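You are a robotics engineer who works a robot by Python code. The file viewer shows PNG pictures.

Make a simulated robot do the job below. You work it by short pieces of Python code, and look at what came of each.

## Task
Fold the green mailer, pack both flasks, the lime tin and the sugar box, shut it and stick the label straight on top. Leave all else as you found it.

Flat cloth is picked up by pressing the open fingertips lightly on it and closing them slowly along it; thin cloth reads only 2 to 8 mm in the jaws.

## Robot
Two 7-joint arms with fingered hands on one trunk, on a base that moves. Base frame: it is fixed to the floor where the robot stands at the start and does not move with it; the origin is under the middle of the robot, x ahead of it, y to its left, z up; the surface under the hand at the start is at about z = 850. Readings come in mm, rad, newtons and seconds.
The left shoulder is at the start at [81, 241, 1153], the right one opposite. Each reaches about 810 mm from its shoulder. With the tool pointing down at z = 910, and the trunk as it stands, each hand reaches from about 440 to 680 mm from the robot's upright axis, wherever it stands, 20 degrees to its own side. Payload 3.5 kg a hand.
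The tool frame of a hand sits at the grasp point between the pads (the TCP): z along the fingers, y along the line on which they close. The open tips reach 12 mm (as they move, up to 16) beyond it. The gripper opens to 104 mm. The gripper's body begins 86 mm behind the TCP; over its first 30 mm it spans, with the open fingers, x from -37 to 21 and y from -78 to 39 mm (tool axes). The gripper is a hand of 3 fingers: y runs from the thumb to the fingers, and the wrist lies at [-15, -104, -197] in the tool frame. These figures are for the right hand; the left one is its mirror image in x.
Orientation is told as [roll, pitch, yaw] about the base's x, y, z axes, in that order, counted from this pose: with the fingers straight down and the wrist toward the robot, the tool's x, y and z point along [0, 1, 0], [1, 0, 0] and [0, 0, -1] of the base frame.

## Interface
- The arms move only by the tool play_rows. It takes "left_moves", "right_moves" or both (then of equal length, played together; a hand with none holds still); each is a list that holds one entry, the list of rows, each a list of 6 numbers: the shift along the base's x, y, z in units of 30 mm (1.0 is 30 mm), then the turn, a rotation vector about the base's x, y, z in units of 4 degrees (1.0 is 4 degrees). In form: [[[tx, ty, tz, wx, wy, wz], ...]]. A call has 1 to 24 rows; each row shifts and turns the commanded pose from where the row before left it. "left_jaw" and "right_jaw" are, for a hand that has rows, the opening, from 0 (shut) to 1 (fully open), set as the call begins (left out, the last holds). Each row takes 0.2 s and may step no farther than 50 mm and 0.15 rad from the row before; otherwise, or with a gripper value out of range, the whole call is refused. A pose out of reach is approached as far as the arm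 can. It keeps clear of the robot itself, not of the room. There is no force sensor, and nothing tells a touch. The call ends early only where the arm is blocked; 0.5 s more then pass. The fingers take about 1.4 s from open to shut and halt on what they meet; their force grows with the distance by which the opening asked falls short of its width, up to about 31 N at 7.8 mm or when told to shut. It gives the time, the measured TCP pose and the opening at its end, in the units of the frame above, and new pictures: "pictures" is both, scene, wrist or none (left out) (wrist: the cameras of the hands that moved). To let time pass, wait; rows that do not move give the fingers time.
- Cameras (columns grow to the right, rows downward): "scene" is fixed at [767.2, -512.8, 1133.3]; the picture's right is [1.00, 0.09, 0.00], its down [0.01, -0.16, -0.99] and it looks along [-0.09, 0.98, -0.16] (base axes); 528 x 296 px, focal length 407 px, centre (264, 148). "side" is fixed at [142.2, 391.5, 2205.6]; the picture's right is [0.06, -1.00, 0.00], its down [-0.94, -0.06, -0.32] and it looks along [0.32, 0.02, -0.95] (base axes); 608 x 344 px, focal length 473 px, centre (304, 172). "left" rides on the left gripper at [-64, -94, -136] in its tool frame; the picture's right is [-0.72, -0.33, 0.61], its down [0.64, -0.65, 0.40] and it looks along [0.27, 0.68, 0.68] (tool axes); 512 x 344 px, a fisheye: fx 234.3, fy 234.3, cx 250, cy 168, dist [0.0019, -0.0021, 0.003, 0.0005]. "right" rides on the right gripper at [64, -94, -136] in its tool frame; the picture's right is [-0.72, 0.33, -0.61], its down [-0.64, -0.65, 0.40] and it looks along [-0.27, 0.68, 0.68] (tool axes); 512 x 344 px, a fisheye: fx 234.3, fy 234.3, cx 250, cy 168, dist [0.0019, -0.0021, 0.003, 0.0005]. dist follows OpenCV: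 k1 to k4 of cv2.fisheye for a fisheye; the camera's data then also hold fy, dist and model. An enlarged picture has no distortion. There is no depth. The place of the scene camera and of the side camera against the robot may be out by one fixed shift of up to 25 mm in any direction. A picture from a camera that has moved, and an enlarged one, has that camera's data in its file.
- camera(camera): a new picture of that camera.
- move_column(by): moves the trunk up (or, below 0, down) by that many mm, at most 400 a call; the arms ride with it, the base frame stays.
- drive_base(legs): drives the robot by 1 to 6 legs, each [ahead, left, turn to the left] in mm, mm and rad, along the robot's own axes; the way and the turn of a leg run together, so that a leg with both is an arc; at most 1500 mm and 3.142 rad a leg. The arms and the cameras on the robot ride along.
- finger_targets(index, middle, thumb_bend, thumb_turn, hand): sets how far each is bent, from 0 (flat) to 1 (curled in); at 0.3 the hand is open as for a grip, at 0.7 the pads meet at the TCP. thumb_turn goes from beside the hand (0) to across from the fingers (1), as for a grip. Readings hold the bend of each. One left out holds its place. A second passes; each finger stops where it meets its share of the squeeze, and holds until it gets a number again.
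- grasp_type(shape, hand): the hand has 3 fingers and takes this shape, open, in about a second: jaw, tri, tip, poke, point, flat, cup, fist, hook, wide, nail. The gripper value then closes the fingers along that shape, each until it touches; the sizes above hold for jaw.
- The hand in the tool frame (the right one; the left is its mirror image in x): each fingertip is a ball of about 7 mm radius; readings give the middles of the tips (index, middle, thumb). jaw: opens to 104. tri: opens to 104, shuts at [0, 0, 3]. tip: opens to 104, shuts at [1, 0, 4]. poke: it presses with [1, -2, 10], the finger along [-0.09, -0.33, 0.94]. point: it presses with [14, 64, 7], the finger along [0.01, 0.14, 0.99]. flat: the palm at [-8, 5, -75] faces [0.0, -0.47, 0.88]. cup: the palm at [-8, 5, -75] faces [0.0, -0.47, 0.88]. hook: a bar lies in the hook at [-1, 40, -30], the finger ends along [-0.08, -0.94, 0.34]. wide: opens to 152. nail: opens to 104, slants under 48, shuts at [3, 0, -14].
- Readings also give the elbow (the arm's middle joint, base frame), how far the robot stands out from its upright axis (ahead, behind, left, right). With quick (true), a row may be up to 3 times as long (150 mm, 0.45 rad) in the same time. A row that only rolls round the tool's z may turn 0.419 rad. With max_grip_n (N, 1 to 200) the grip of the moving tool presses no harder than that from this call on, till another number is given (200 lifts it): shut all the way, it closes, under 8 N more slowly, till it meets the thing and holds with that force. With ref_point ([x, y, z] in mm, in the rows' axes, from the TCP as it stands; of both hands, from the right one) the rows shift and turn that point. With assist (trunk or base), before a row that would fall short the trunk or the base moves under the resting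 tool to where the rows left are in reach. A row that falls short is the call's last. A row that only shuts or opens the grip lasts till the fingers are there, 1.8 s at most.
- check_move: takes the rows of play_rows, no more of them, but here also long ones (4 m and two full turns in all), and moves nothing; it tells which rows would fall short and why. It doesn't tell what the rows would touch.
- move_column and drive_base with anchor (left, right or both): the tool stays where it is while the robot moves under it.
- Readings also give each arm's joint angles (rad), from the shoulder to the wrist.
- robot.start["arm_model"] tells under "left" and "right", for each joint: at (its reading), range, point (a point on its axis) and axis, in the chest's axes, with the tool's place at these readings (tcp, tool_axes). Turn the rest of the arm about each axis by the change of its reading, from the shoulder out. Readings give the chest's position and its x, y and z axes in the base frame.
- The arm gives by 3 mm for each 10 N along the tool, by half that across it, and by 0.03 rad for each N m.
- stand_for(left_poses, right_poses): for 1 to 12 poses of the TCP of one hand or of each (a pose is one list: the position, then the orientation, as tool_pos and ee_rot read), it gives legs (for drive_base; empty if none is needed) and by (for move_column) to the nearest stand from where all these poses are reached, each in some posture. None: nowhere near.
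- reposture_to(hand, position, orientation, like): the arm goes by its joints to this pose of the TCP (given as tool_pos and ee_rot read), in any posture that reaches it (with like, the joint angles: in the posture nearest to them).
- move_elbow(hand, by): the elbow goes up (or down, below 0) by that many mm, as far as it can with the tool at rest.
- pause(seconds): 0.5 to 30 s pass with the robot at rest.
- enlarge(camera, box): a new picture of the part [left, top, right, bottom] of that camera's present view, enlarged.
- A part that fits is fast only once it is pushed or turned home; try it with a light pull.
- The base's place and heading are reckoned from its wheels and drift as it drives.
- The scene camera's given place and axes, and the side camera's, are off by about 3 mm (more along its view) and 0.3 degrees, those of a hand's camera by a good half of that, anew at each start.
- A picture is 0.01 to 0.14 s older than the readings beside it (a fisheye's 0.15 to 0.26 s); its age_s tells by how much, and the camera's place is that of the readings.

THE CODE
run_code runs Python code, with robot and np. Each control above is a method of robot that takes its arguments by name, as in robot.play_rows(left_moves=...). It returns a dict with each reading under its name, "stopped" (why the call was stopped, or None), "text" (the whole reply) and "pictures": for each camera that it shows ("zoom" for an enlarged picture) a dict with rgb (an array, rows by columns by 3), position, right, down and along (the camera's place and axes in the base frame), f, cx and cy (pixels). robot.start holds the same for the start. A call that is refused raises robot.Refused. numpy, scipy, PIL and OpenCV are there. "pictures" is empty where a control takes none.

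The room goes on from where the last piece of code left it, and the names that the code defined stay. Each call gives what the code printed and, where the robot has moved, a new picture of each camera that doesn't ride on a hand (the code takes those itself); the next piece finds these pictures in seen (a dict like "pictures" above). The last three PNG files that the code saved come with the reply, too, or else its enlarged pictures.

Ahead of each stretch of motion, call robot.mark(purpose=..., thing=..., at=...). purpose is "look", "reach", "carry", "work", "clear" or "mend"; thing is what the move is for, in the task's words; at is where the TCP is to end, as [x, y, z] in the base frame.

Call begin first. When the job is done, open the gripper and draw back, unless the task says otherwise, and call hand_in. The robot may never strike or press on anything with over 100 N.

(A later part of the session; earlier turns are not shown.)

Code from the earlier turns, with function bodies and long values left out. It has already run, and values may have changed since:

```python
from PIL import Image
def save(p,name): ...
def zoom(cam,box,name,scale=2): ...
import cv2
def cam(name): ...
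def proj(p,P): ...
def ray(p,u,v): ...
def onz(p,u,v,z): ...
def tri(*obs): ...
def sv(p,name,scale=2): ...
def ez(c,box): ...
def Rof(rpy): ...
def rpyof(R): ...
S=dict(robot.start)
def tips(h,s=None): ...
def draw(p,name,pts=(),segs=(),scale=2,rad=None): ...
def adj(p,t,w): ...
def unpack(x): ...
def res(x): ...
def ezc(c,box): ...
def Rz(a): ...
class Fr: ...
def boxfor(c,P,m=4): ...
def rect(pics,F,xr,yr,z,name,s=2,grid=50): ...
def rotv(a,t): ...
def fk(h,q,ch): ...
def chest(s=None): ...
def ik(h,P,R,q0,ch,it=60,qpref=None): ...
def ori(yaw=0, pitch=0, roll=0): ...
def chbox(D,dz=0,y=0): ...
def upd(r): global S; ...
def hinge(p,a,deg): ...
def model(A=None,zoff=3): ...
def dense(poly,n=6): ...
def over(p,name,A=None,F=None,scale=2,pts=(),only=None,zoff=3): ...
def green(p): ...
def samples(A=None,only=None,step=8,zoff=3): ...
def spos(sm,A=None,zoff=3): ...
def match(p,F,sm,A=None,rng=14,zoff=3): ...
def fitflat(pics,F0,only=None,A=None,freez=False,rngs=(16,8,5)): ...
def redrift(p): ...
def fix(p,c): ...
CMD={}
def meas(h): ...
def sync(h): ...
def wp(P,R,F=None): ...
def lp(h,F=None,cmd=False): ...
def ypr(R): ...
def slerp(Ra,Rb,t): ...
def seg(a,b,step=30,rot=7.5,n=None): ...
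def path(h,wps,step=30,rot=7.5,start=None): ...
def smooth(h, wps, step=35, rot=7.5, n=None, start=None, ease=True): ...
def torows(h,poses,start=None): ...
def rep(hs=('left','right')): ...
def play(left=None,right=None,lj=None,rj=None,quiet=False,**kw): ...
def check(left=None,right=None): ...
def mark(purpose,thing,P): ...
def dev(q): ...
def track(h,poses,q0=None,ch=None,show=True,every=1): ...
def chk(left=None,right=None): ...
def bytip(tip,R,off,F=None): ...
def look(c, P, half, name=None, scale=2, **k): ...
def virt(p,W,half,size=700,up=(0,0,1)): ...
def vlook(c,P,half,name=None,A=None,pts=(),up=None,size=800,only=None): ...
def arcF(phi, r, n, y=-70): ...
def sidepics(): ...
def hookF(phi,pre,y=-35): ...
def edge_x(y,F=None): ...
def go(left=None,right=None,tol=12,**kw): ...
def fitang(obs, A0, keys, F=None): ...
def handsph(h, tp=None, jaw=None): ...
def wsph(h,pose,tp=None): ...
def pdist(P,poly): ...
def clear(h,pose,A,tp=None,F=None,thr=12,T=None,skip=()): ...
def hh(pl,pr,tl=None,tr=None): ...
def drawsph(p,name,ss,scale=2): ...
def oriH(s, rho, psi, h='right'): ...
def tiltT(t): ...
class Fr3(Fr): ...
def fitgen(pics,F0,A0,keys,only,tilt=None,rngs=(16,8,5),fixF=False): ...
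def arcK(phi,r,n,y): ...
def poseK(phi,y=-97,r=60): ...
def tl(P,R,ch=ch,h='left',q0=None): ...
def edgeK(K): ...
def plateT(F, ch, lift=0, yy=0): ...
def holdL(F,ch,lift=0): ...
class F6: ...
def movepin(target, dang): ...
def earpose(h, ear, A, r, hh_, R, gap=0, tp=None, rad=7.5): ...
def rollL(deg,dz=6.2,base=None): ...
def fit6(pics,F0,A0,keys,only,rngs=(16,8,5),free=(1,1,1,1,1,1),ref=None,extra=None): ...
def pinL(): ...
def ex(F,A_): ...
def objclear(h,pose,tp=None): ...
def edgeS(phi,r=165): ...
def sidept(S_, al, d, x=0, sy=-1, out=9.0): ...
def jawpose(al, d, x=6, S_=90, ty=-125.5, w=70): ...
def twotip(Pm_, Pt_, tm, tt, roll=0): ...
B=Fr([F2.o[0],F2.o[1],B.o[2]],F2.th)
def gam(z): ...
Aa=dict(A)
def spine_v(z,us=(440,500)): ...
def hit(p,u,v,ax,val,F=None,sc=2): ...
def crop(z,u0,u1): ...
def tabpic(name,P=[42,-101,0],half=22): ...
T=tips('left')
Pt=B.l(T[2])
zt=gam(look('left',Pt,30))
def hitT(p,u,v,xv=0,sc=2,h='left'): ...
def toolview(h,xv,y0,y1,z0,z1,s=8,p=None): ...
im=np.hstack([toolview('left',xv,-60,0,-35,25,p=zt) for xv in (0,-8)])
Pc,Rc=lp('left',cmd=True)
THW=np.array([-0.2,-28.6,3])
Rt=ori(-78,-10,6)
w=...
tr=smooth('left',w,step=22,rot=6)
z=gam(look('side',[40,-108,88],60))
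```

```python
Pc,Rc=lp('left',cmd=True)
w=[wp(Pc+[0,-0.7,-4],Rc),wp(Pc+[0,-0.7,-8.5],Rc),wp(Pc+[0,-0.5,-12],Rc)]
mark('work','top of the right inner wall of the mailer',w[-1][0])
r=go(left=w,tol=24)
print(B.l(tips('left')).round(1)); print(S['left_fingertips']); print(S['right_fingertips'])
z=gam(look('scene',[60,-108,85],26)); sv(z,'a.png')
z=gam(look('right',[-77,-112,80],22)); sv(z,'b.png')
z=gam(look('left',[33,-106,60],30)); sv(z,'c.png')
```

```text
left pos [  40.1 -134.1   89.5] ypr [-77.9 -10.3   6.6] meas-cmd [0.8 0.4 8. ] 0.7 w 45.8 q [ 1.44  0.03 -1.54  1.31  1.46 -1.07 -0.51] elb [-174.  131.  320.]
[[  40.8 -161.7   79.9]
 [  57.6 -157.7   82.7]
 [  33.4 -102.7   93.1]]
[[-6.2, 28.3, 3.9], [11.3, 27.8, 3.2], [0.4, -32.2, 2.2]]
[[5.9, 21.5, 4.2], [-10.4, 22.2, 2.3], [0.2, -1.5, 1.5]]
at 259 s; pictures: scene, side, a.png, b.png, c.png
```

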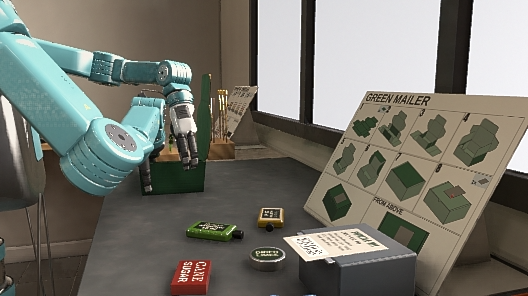

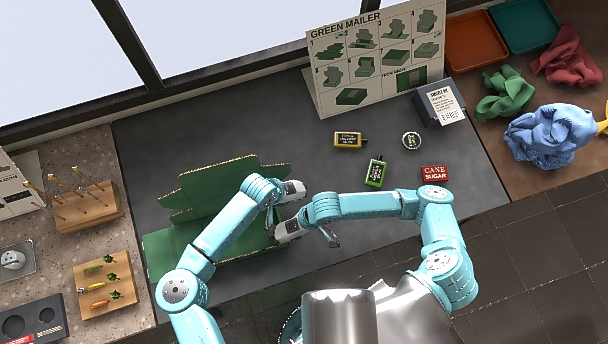

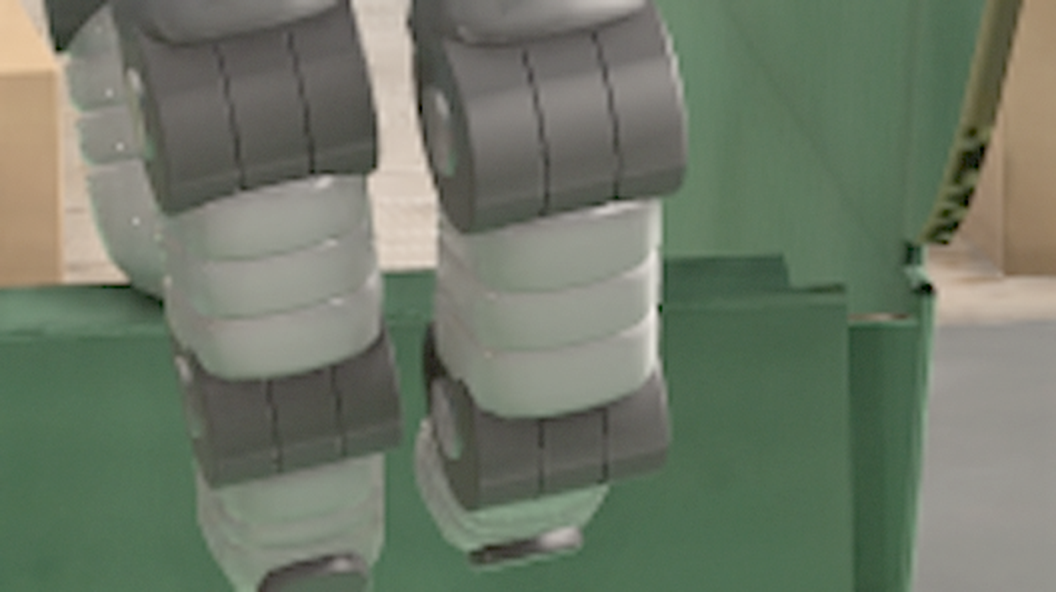

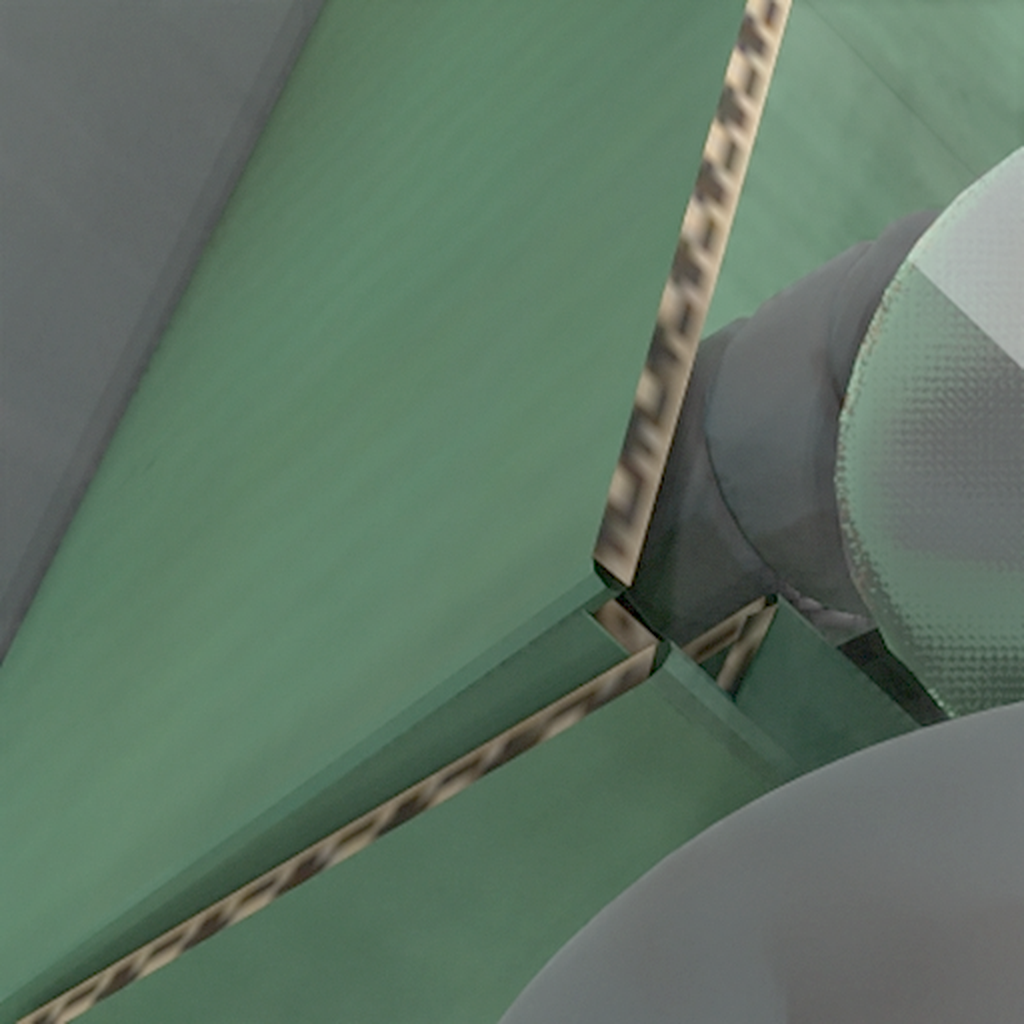

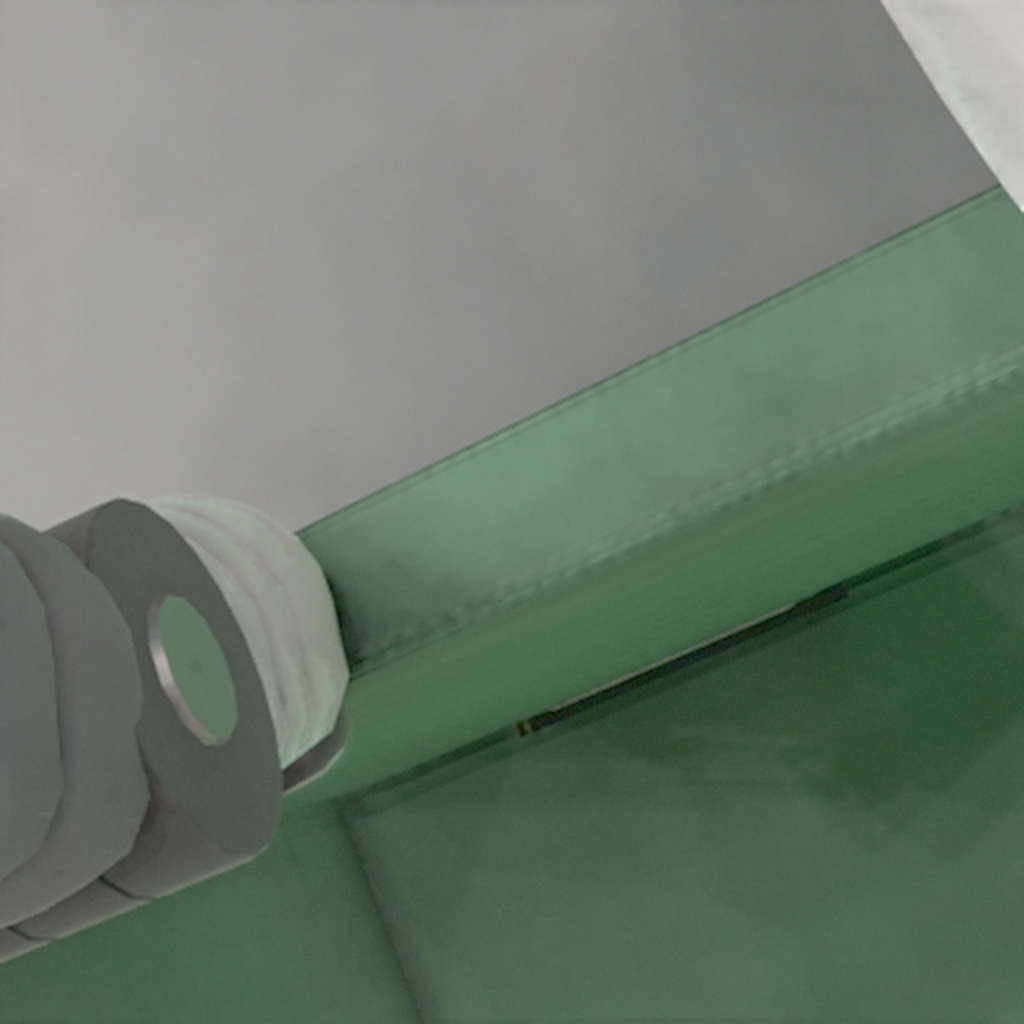

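```python
Pc,Rc=lp('left',cmd=True)
w=[wp(Pc+[0,-0.5,-4],Rc),wp(Pc+[0,-1,-8],Rc)]
mark('work','top of the right inner wall of the mailer',w[-1][0])
r=go(left=w,tol=24)
print(r['text'][-300:])
print(B.l(tips('left')).round(1)); print(S['left_fingertips']); print(S['right_fingertips'])
z=gam(look('scene',[60,-108,85],26)); sv(z,'a.png')
z=gam(look('right',[-77,-112,80],22)); sv(z,'b.png')
z=gam(look('left',[33,-106,60],30)); sv(z,'c.png')
```

```text
left pos [  40.4 -137.7   88. ] ypr [-78.  -11.    6.9] meas-cmd [ 1.  -2.2 14.5] 1.3 w 46.3 q [ 1.44  0.01 -1.55  1.31  1.45 -1.07 -0.5 ] elb [-174.  130.  321.]
about the tool's z of: [0.698, -1.047]
trunk travel left (down, up): [-331.0, 423.0]
robot x, y, heading: [83.6, 258.2, 0.673]
stands out: [499.0, 240.0, 295.0, 468.0]
chest position: [109.3, 281.3, 1238.3]
chest axes: [[0.7781, 0.6199, -0.1014], [-0.6232, 0.7821, -0.0004], [0.0791, 0.0635, 0.9948]]
[[  41.1 -165.2   78.1]
 [  57.9 -161.3   81. ]
 [  35.6 -105.2   91.5]]
[[-6.2, 28.3, 3.9], [11.3, 27.8, 3.2], [2.5, -32.8, 3.1]]
[[5.9, 21.5, 4.2], [-10.5, 21.9, 4.2], [0.2, -1.5, 1.5]]
at 260 s; pictures: scene, side, a.png, b.png, c.png
```

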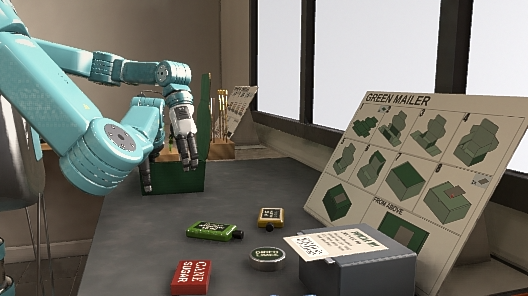

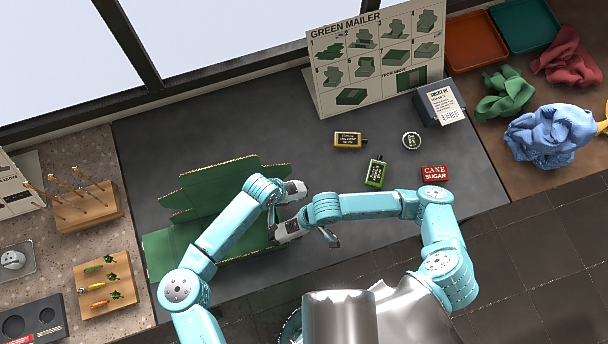

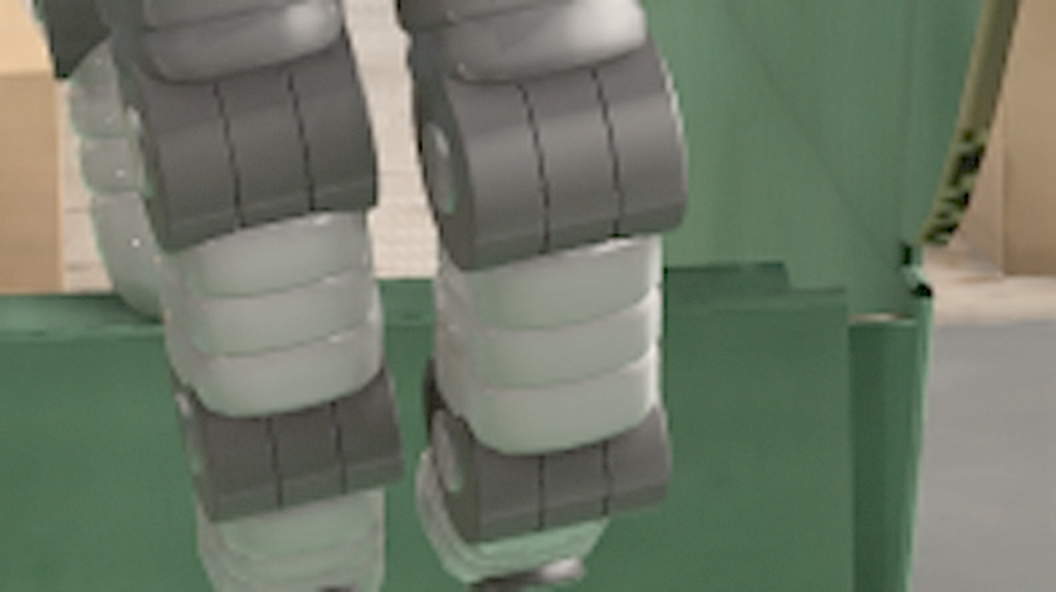

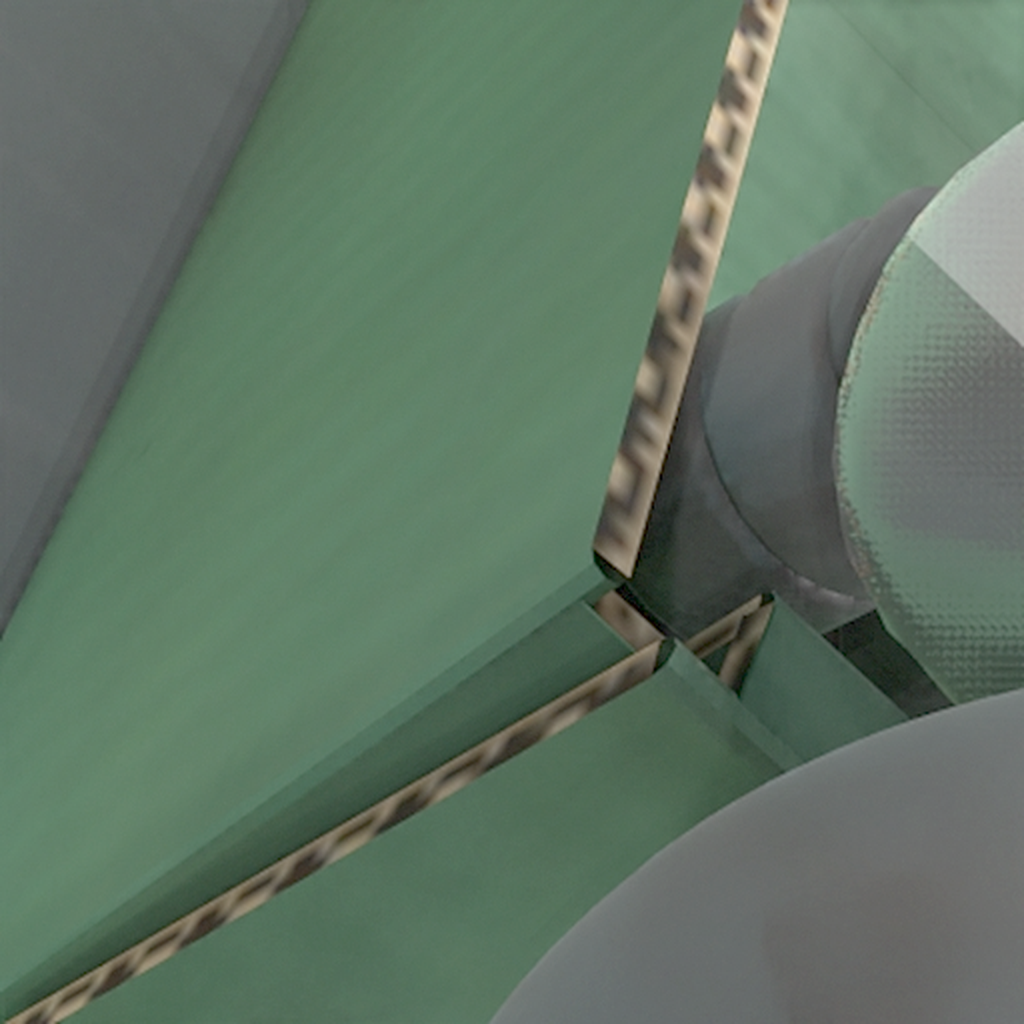

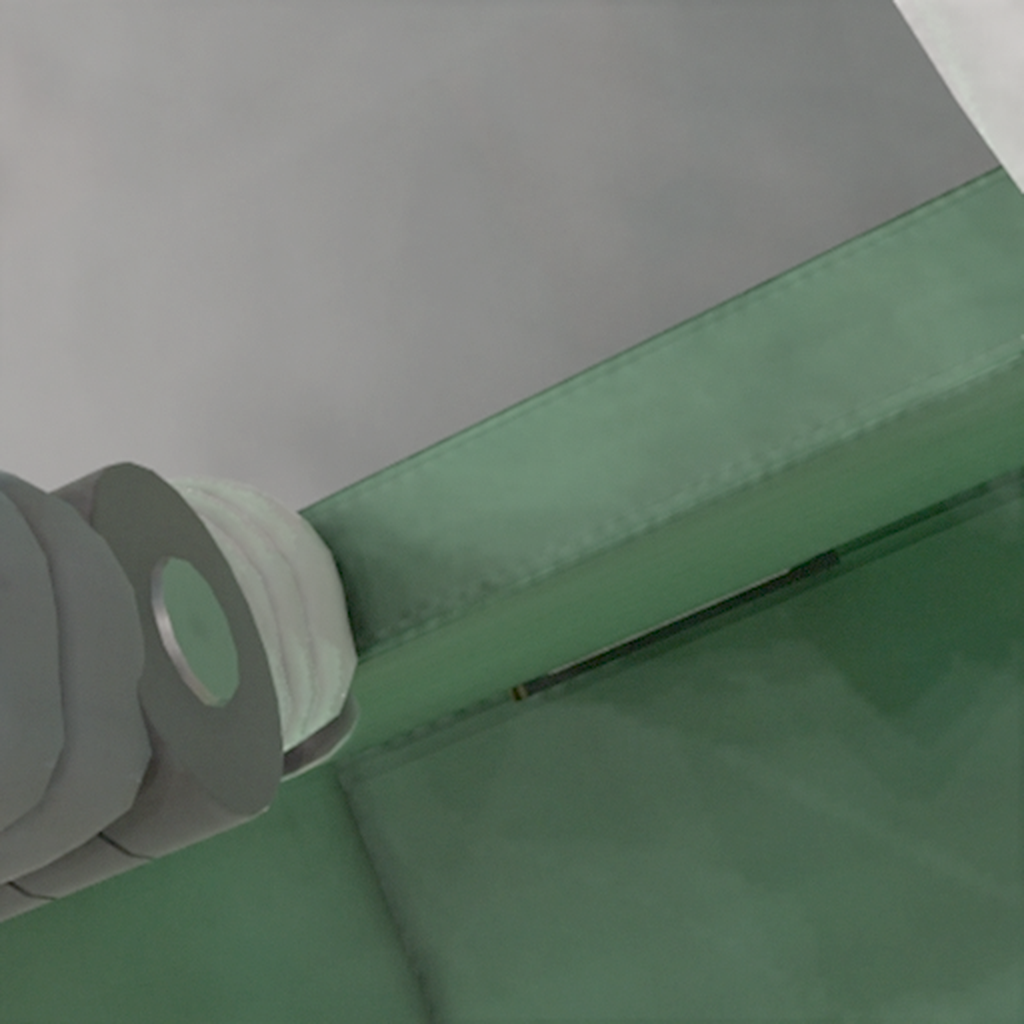

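```python
mark('work','right inner wall of the mailer (light test of the tabs)',CMD['right'][0])
r=robot.finger_targets(index=0.565,middle=0.56,hand='right'); upd(r)
print(r['text'][-200:], r['stopped'])
rep(); print(S['right_fingertips'],S['right_bend'])
z=gam(look('scene',[60,-108,85],26)); sv(z,'a.png')
z=gam(look('right',[-77,-112,80],22)); sv(z,'b.png')
z=gam(look('left',[33,-106,60],30)); sv(z,'c.png')
```

```text
eading: [83.6, 258.1, 0.673]
stands out: [499.0, 240.0, 295.0, 469.0]
chest position: [110.9, 281.4, 1237.4]
chest axes: [[0.7782, 0.6198, -0.1016], [-0.623, 0.7822, 0.0002], [0.0796, 0.0632, 0.9948]] None
left pos [  39.7 -140.    86.7] ypr [-78.2 -10.4   6.8] meas-cmd [ 0.3 -4.5 13.2] 0.9 w 39.7 q [ 1.44  0.01 -1.55  1.3   1.46 -1.06 -0.51] elb [-172.  126.  316.]
right pos [ -54.2 -120.3   21.1] ypr [90.2  0.6 -0.1] meas-cmd [ 0.  -0.5  0.7] 0.4 w 14.7 q [ 0.62  0.62 -0.95  2.07  0.87 -1.16 -0.12] elb [ -87. -495.  168.]
[[6.6, 24.9, 4.0], [-10.4, 24.8, 3.9], [-1.3, -3.4, 2.4]] [0.56, 0.57, 0.73, 1.0]
at 262 s; pictures: scene, side, a.png, b.png, c.png
```

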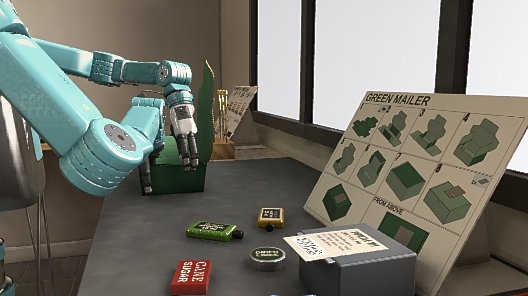

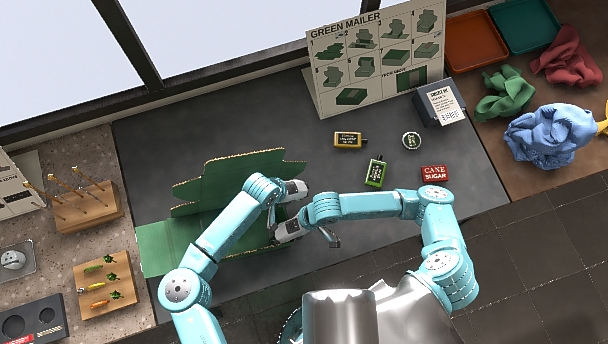

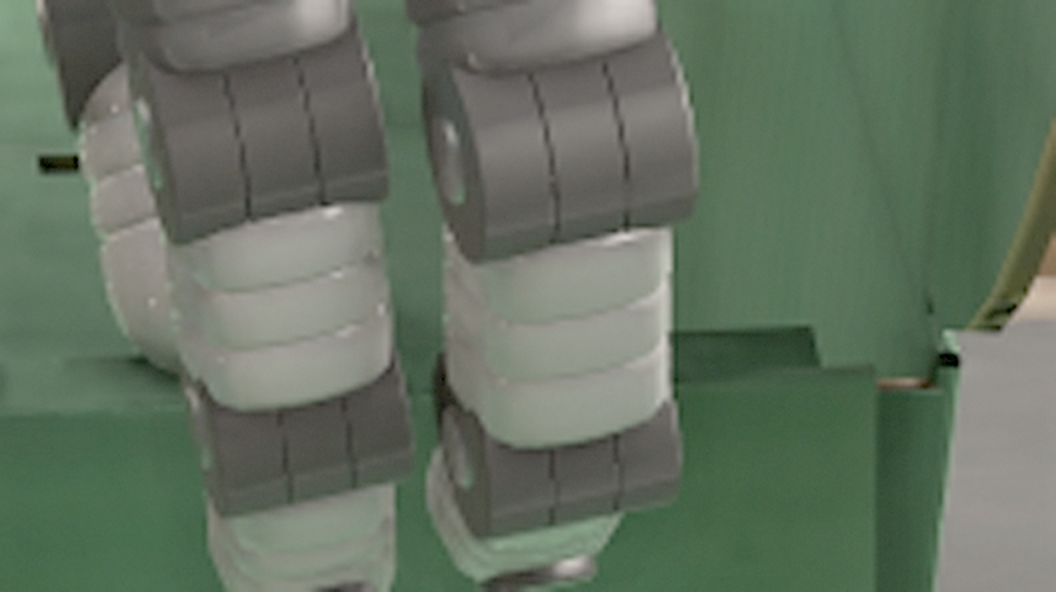

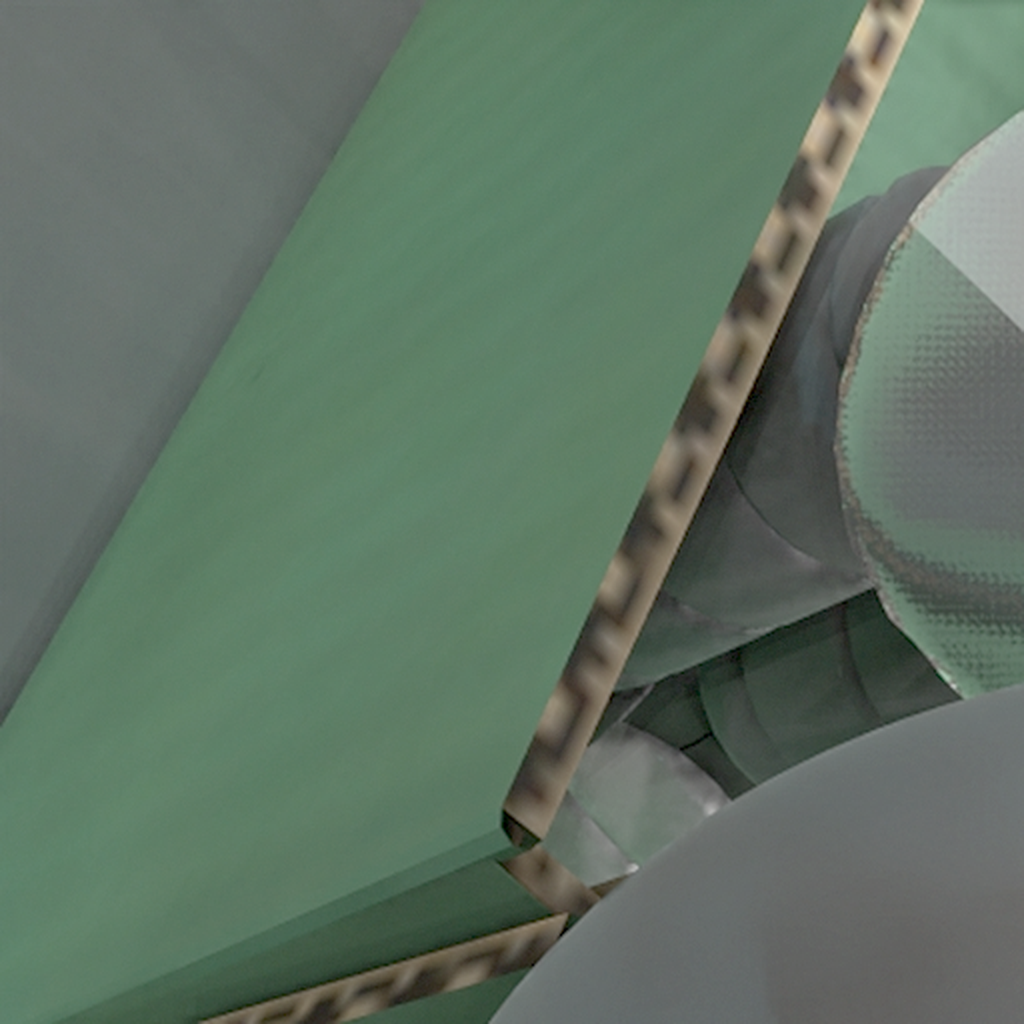

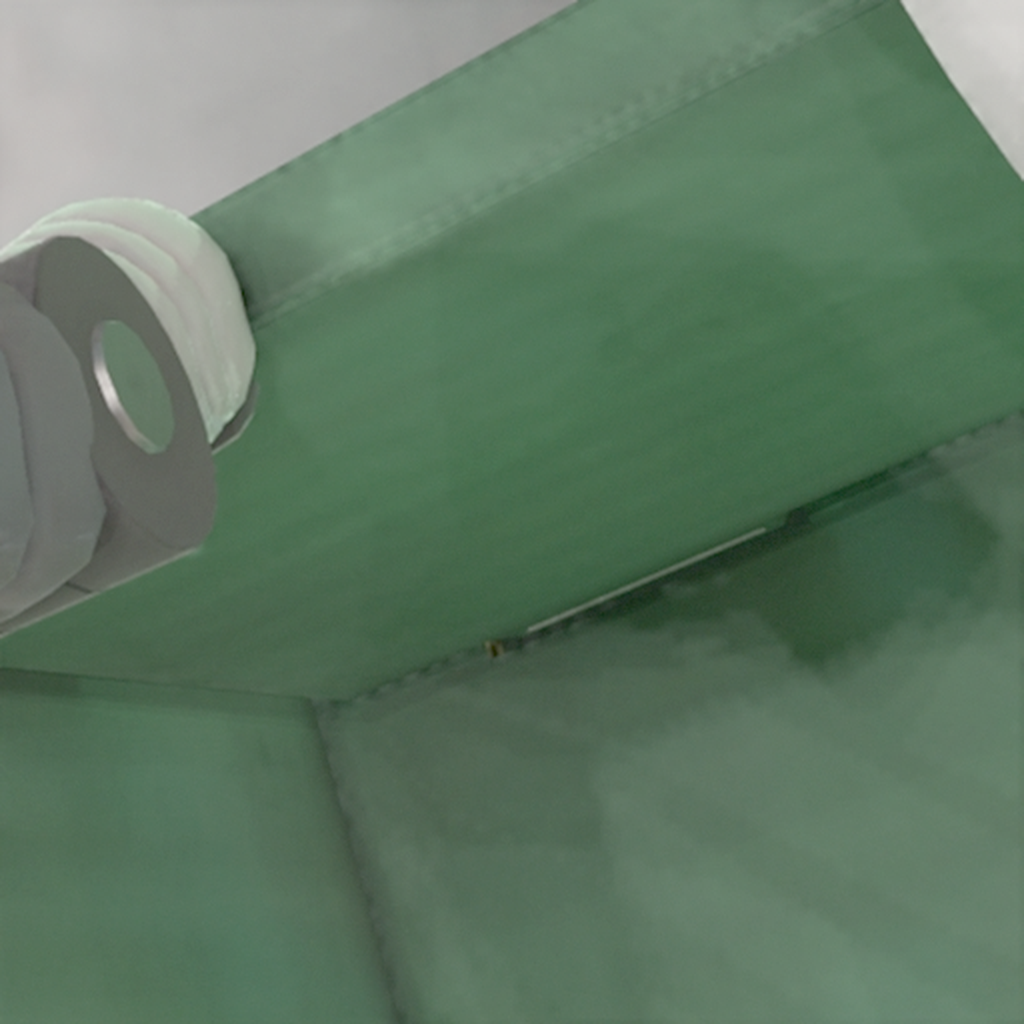

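```python
Pc,Rc=lp('left',cmd=True)
w=[wp(Pc+[0,2,3],Rc),wp(Pc+[0,4,7],Rc),wp(Pc+[0,5,11],Rc),wp(Pc+[0,5,14],Rc),wp(Pc+[0,4,18],Rc),wp(Pc+[0,3,25],Rc)]
mark('mend','mailer, tipped by the press',w[-1][0])
r=go(left=w,tol=24)
print(B.l(tips('left')).round(1)); print(S['left_fingertips']); print(S['right_fingertips'])
z=gam(look('scene',[60,-108,85],26)); sv(z,'a.png')
z=gam(look('right',[-77,-112,80],22)); sv(z,'b.png')
z=gam(look('left',[33,-106,60],30)); sv(z,'c.png')
```

```text
left pos [  38.6 -134.5   98.8] ypr [-77.9  -9.7   6.3] meas-cmd [-0.7 -2.   0.3] 0.4 w 43.6 q [ 1.45  0.04 -1.52  1.34  1.47 -1.08 -0.5 ] elb [-175.  138.  323.]
[[  39.2 -162.2   89.5]
 [  56.1 -158.2   92.2]
 [  31.3 -105.4  100.8]]
[[-6.2, 28.3, 3.9], [11.3, 27.8, 3.2], [-0.9, -29.9, 3.0]]
[[6.6, 24.9, 4.0], [-10.4, 24.8, 3.9], [0.0, -1.0, 1.3]]
at 264 s; pictures: scene, side, a.png, b.png, c.png
```

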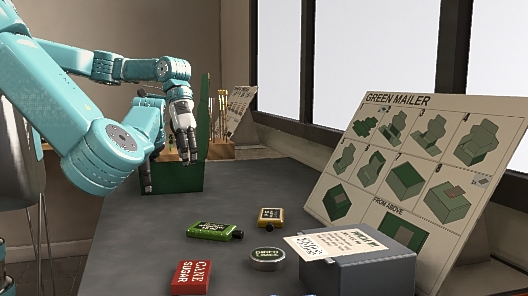

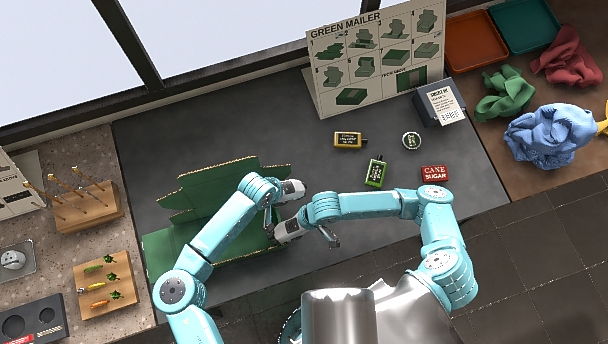

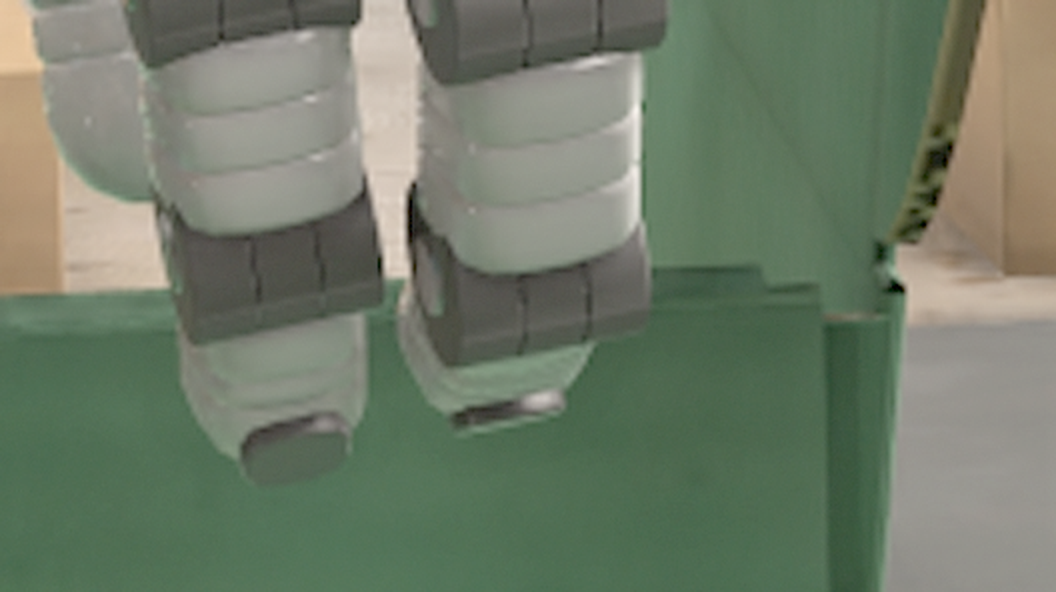

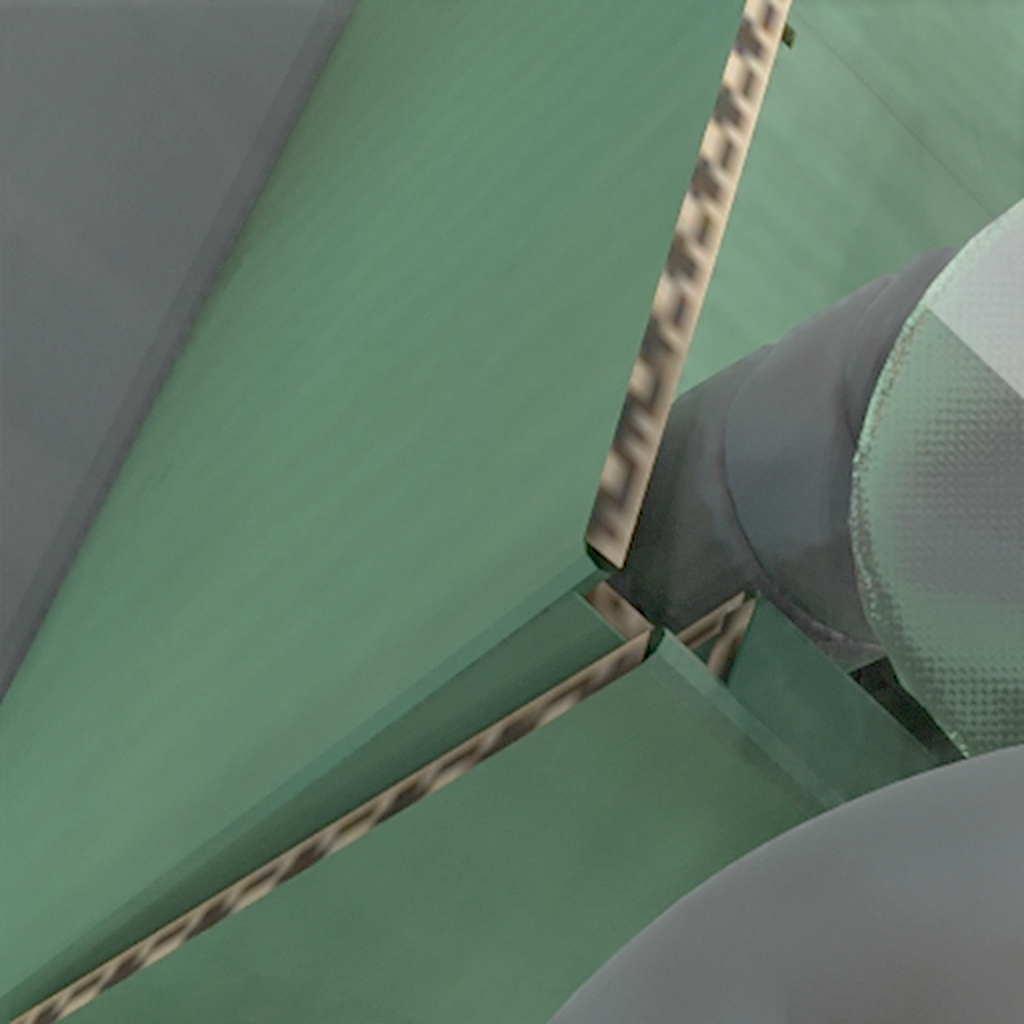

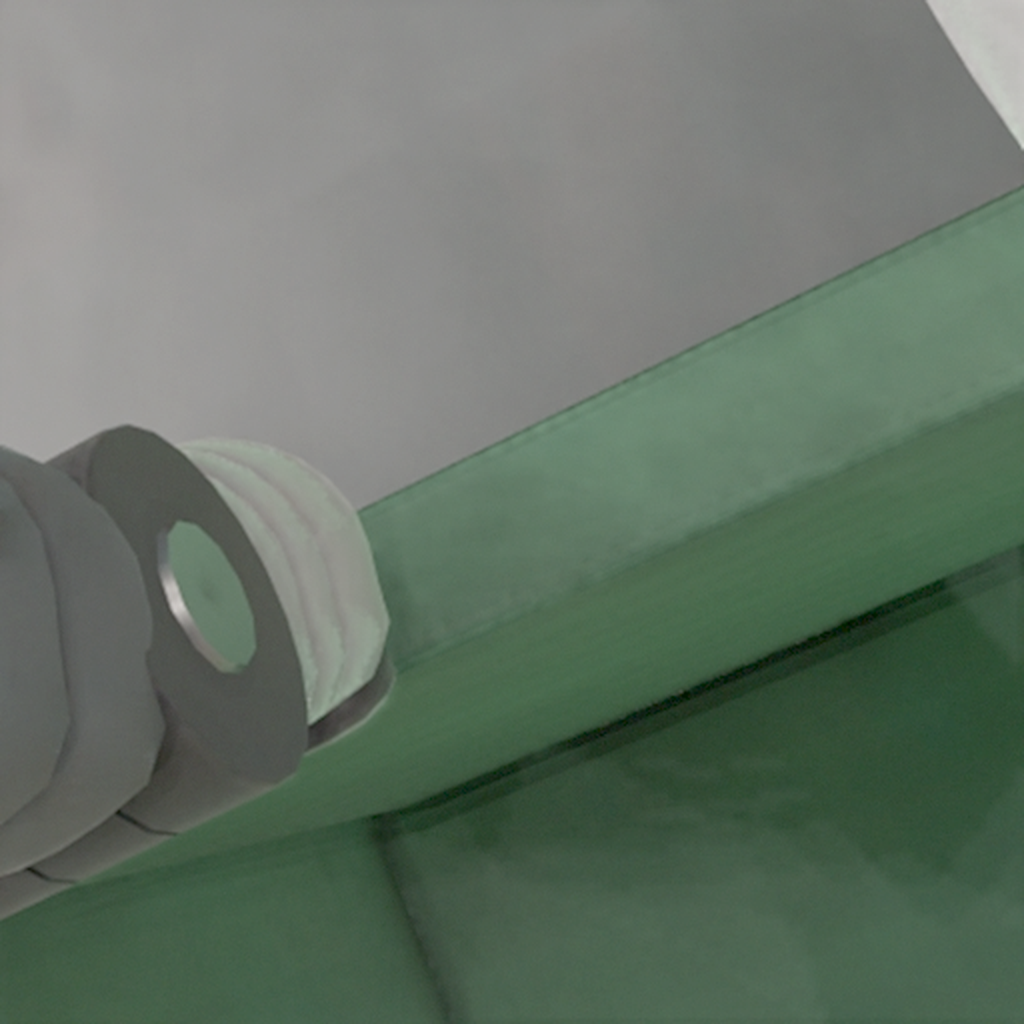

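```python
zt=tabpic('a.png',[40,-103,0],30)
import linecache
ks=[k for k in linecache.cache if not k.startswith('/')]
print(len(ks),ks[:3],ks[-5:])
print(go.__code__.co_filename, sidept.__code__.co_filename, earpose.__code__.co_filename)
```

```text
171 ['code0', 'code1', 'code2'] ['code166', 'code167', 'code168', 'code169', 'code170']
code41 code106 code90
at 264 s; pictures: a.png
```

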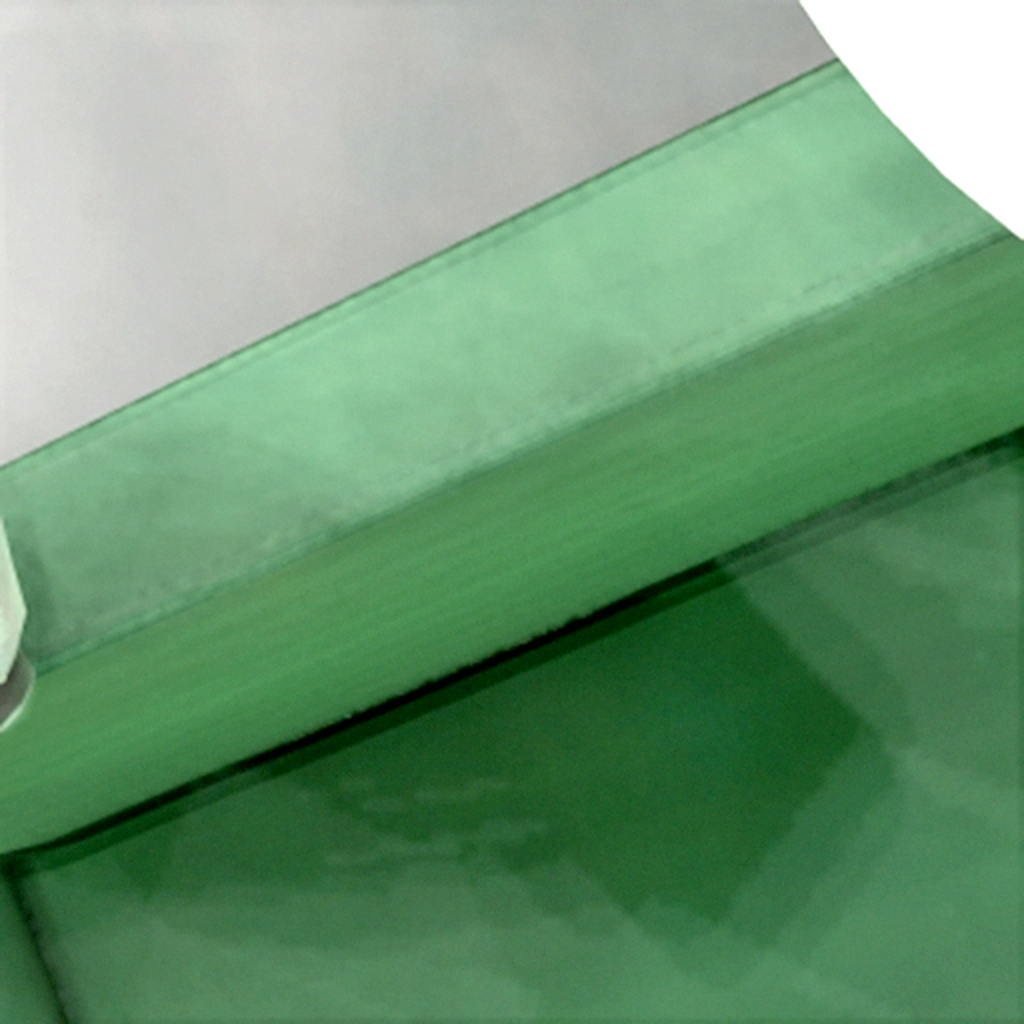

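```python
print(B.l(zt['position']))
for nm,(u,v,zz_) in dict(top_out=(500,220,83.5),top_in=(500,465,83.5),foot=(500,655,3.5),top_out2=(100,415,83.5),top_in2=(100,647,83.5),foot2=(100,820,3.5),top_out3=(800,78,83.5),top_in3=(900,287,83.5),foot3=(900,483,3.5)).items(): print(nm,hit(zt,u,v,2,zz_))
z=gam(look('left',[-45,-100,15],45)); sv(z,'a.png')
z=gam(look('side',[-10,-105,40],60)); sv(z,'b.png')
print(B.l(tips('right')).round(1))
```

```text
[-53.478 -80.842 240.7  ]
top_out [   1.47 -104.22   83.5 ]
top_in [  6.04 -94.97  83.5 ]
foot [ 41.54 -91.61   3.5 ]
top_out2 [  23.17 -103.25   83.5 ]
top_in2 [ 27.45 -93.96  83.5 ]
foot2 [ 73.32 -90.45   3.5 ]
top_out3 [ -13.13 -104.72   83.5 ]
top_in3 [-12.93 -95.73  83.5 ]
foot3 [ 13.1 -93.    3.5]
[[ -58.6  -93.7   15.7]
 [ -41.6  -93.7   15.8]
 [ -51.9 -119.6   18.1]]
at 264 s; pictures: a.png, b.png
```

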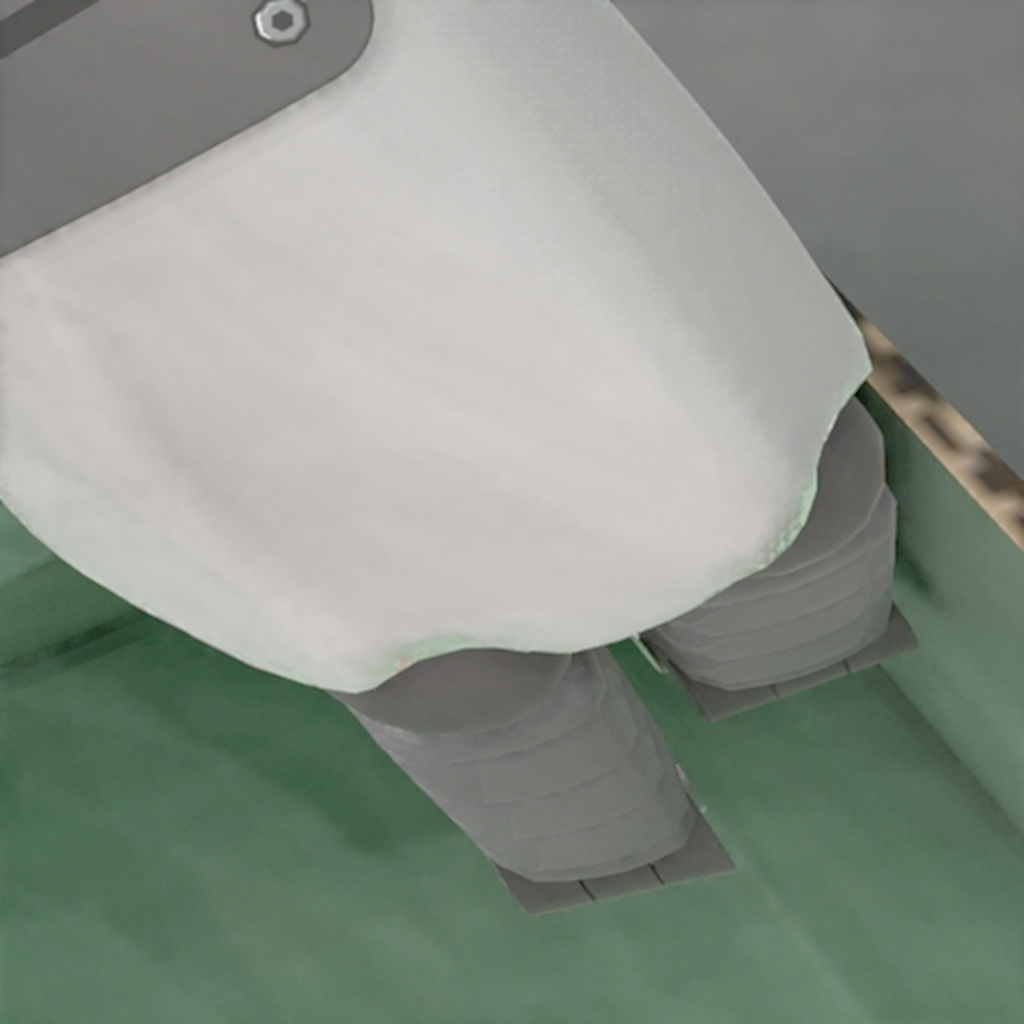

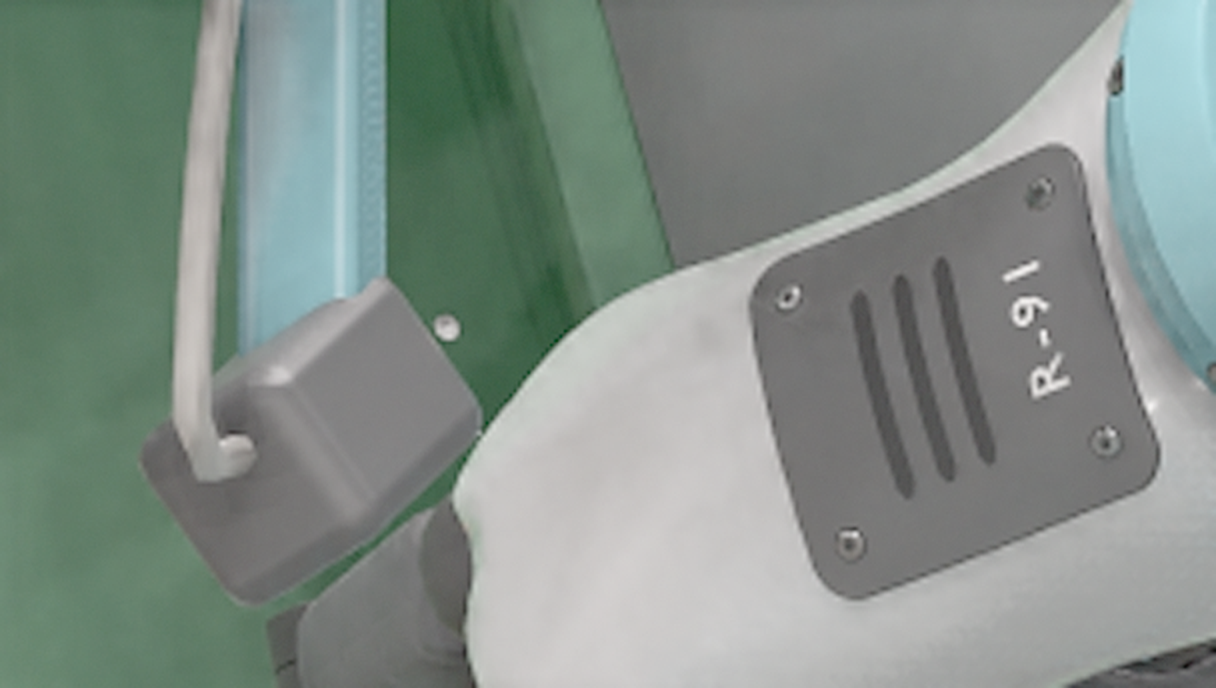

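```python
mark('work','right inner wall of the mailer (light test of the tabs)',CMD['right'][0])
r=robot.finger_targets(index=0.51,middle=0.51,hand='right'); upd(r)
print(S['right_fingertips'],S['right_bend'])
zt=tabpic('a.png',[40,-103,0],30)
z=gam(look('scene',[60,-108,85],26)); sv(z,'b.png')
```

```text
[[6.2, 31.0, 4.0], [-11.1, 31.1, 4.2], [0.0, -1.0, 1.3]] [0.51, 0.51, 0.74, 1.0]
at 266 s; pictures: scene, side, a.png, b.png
```

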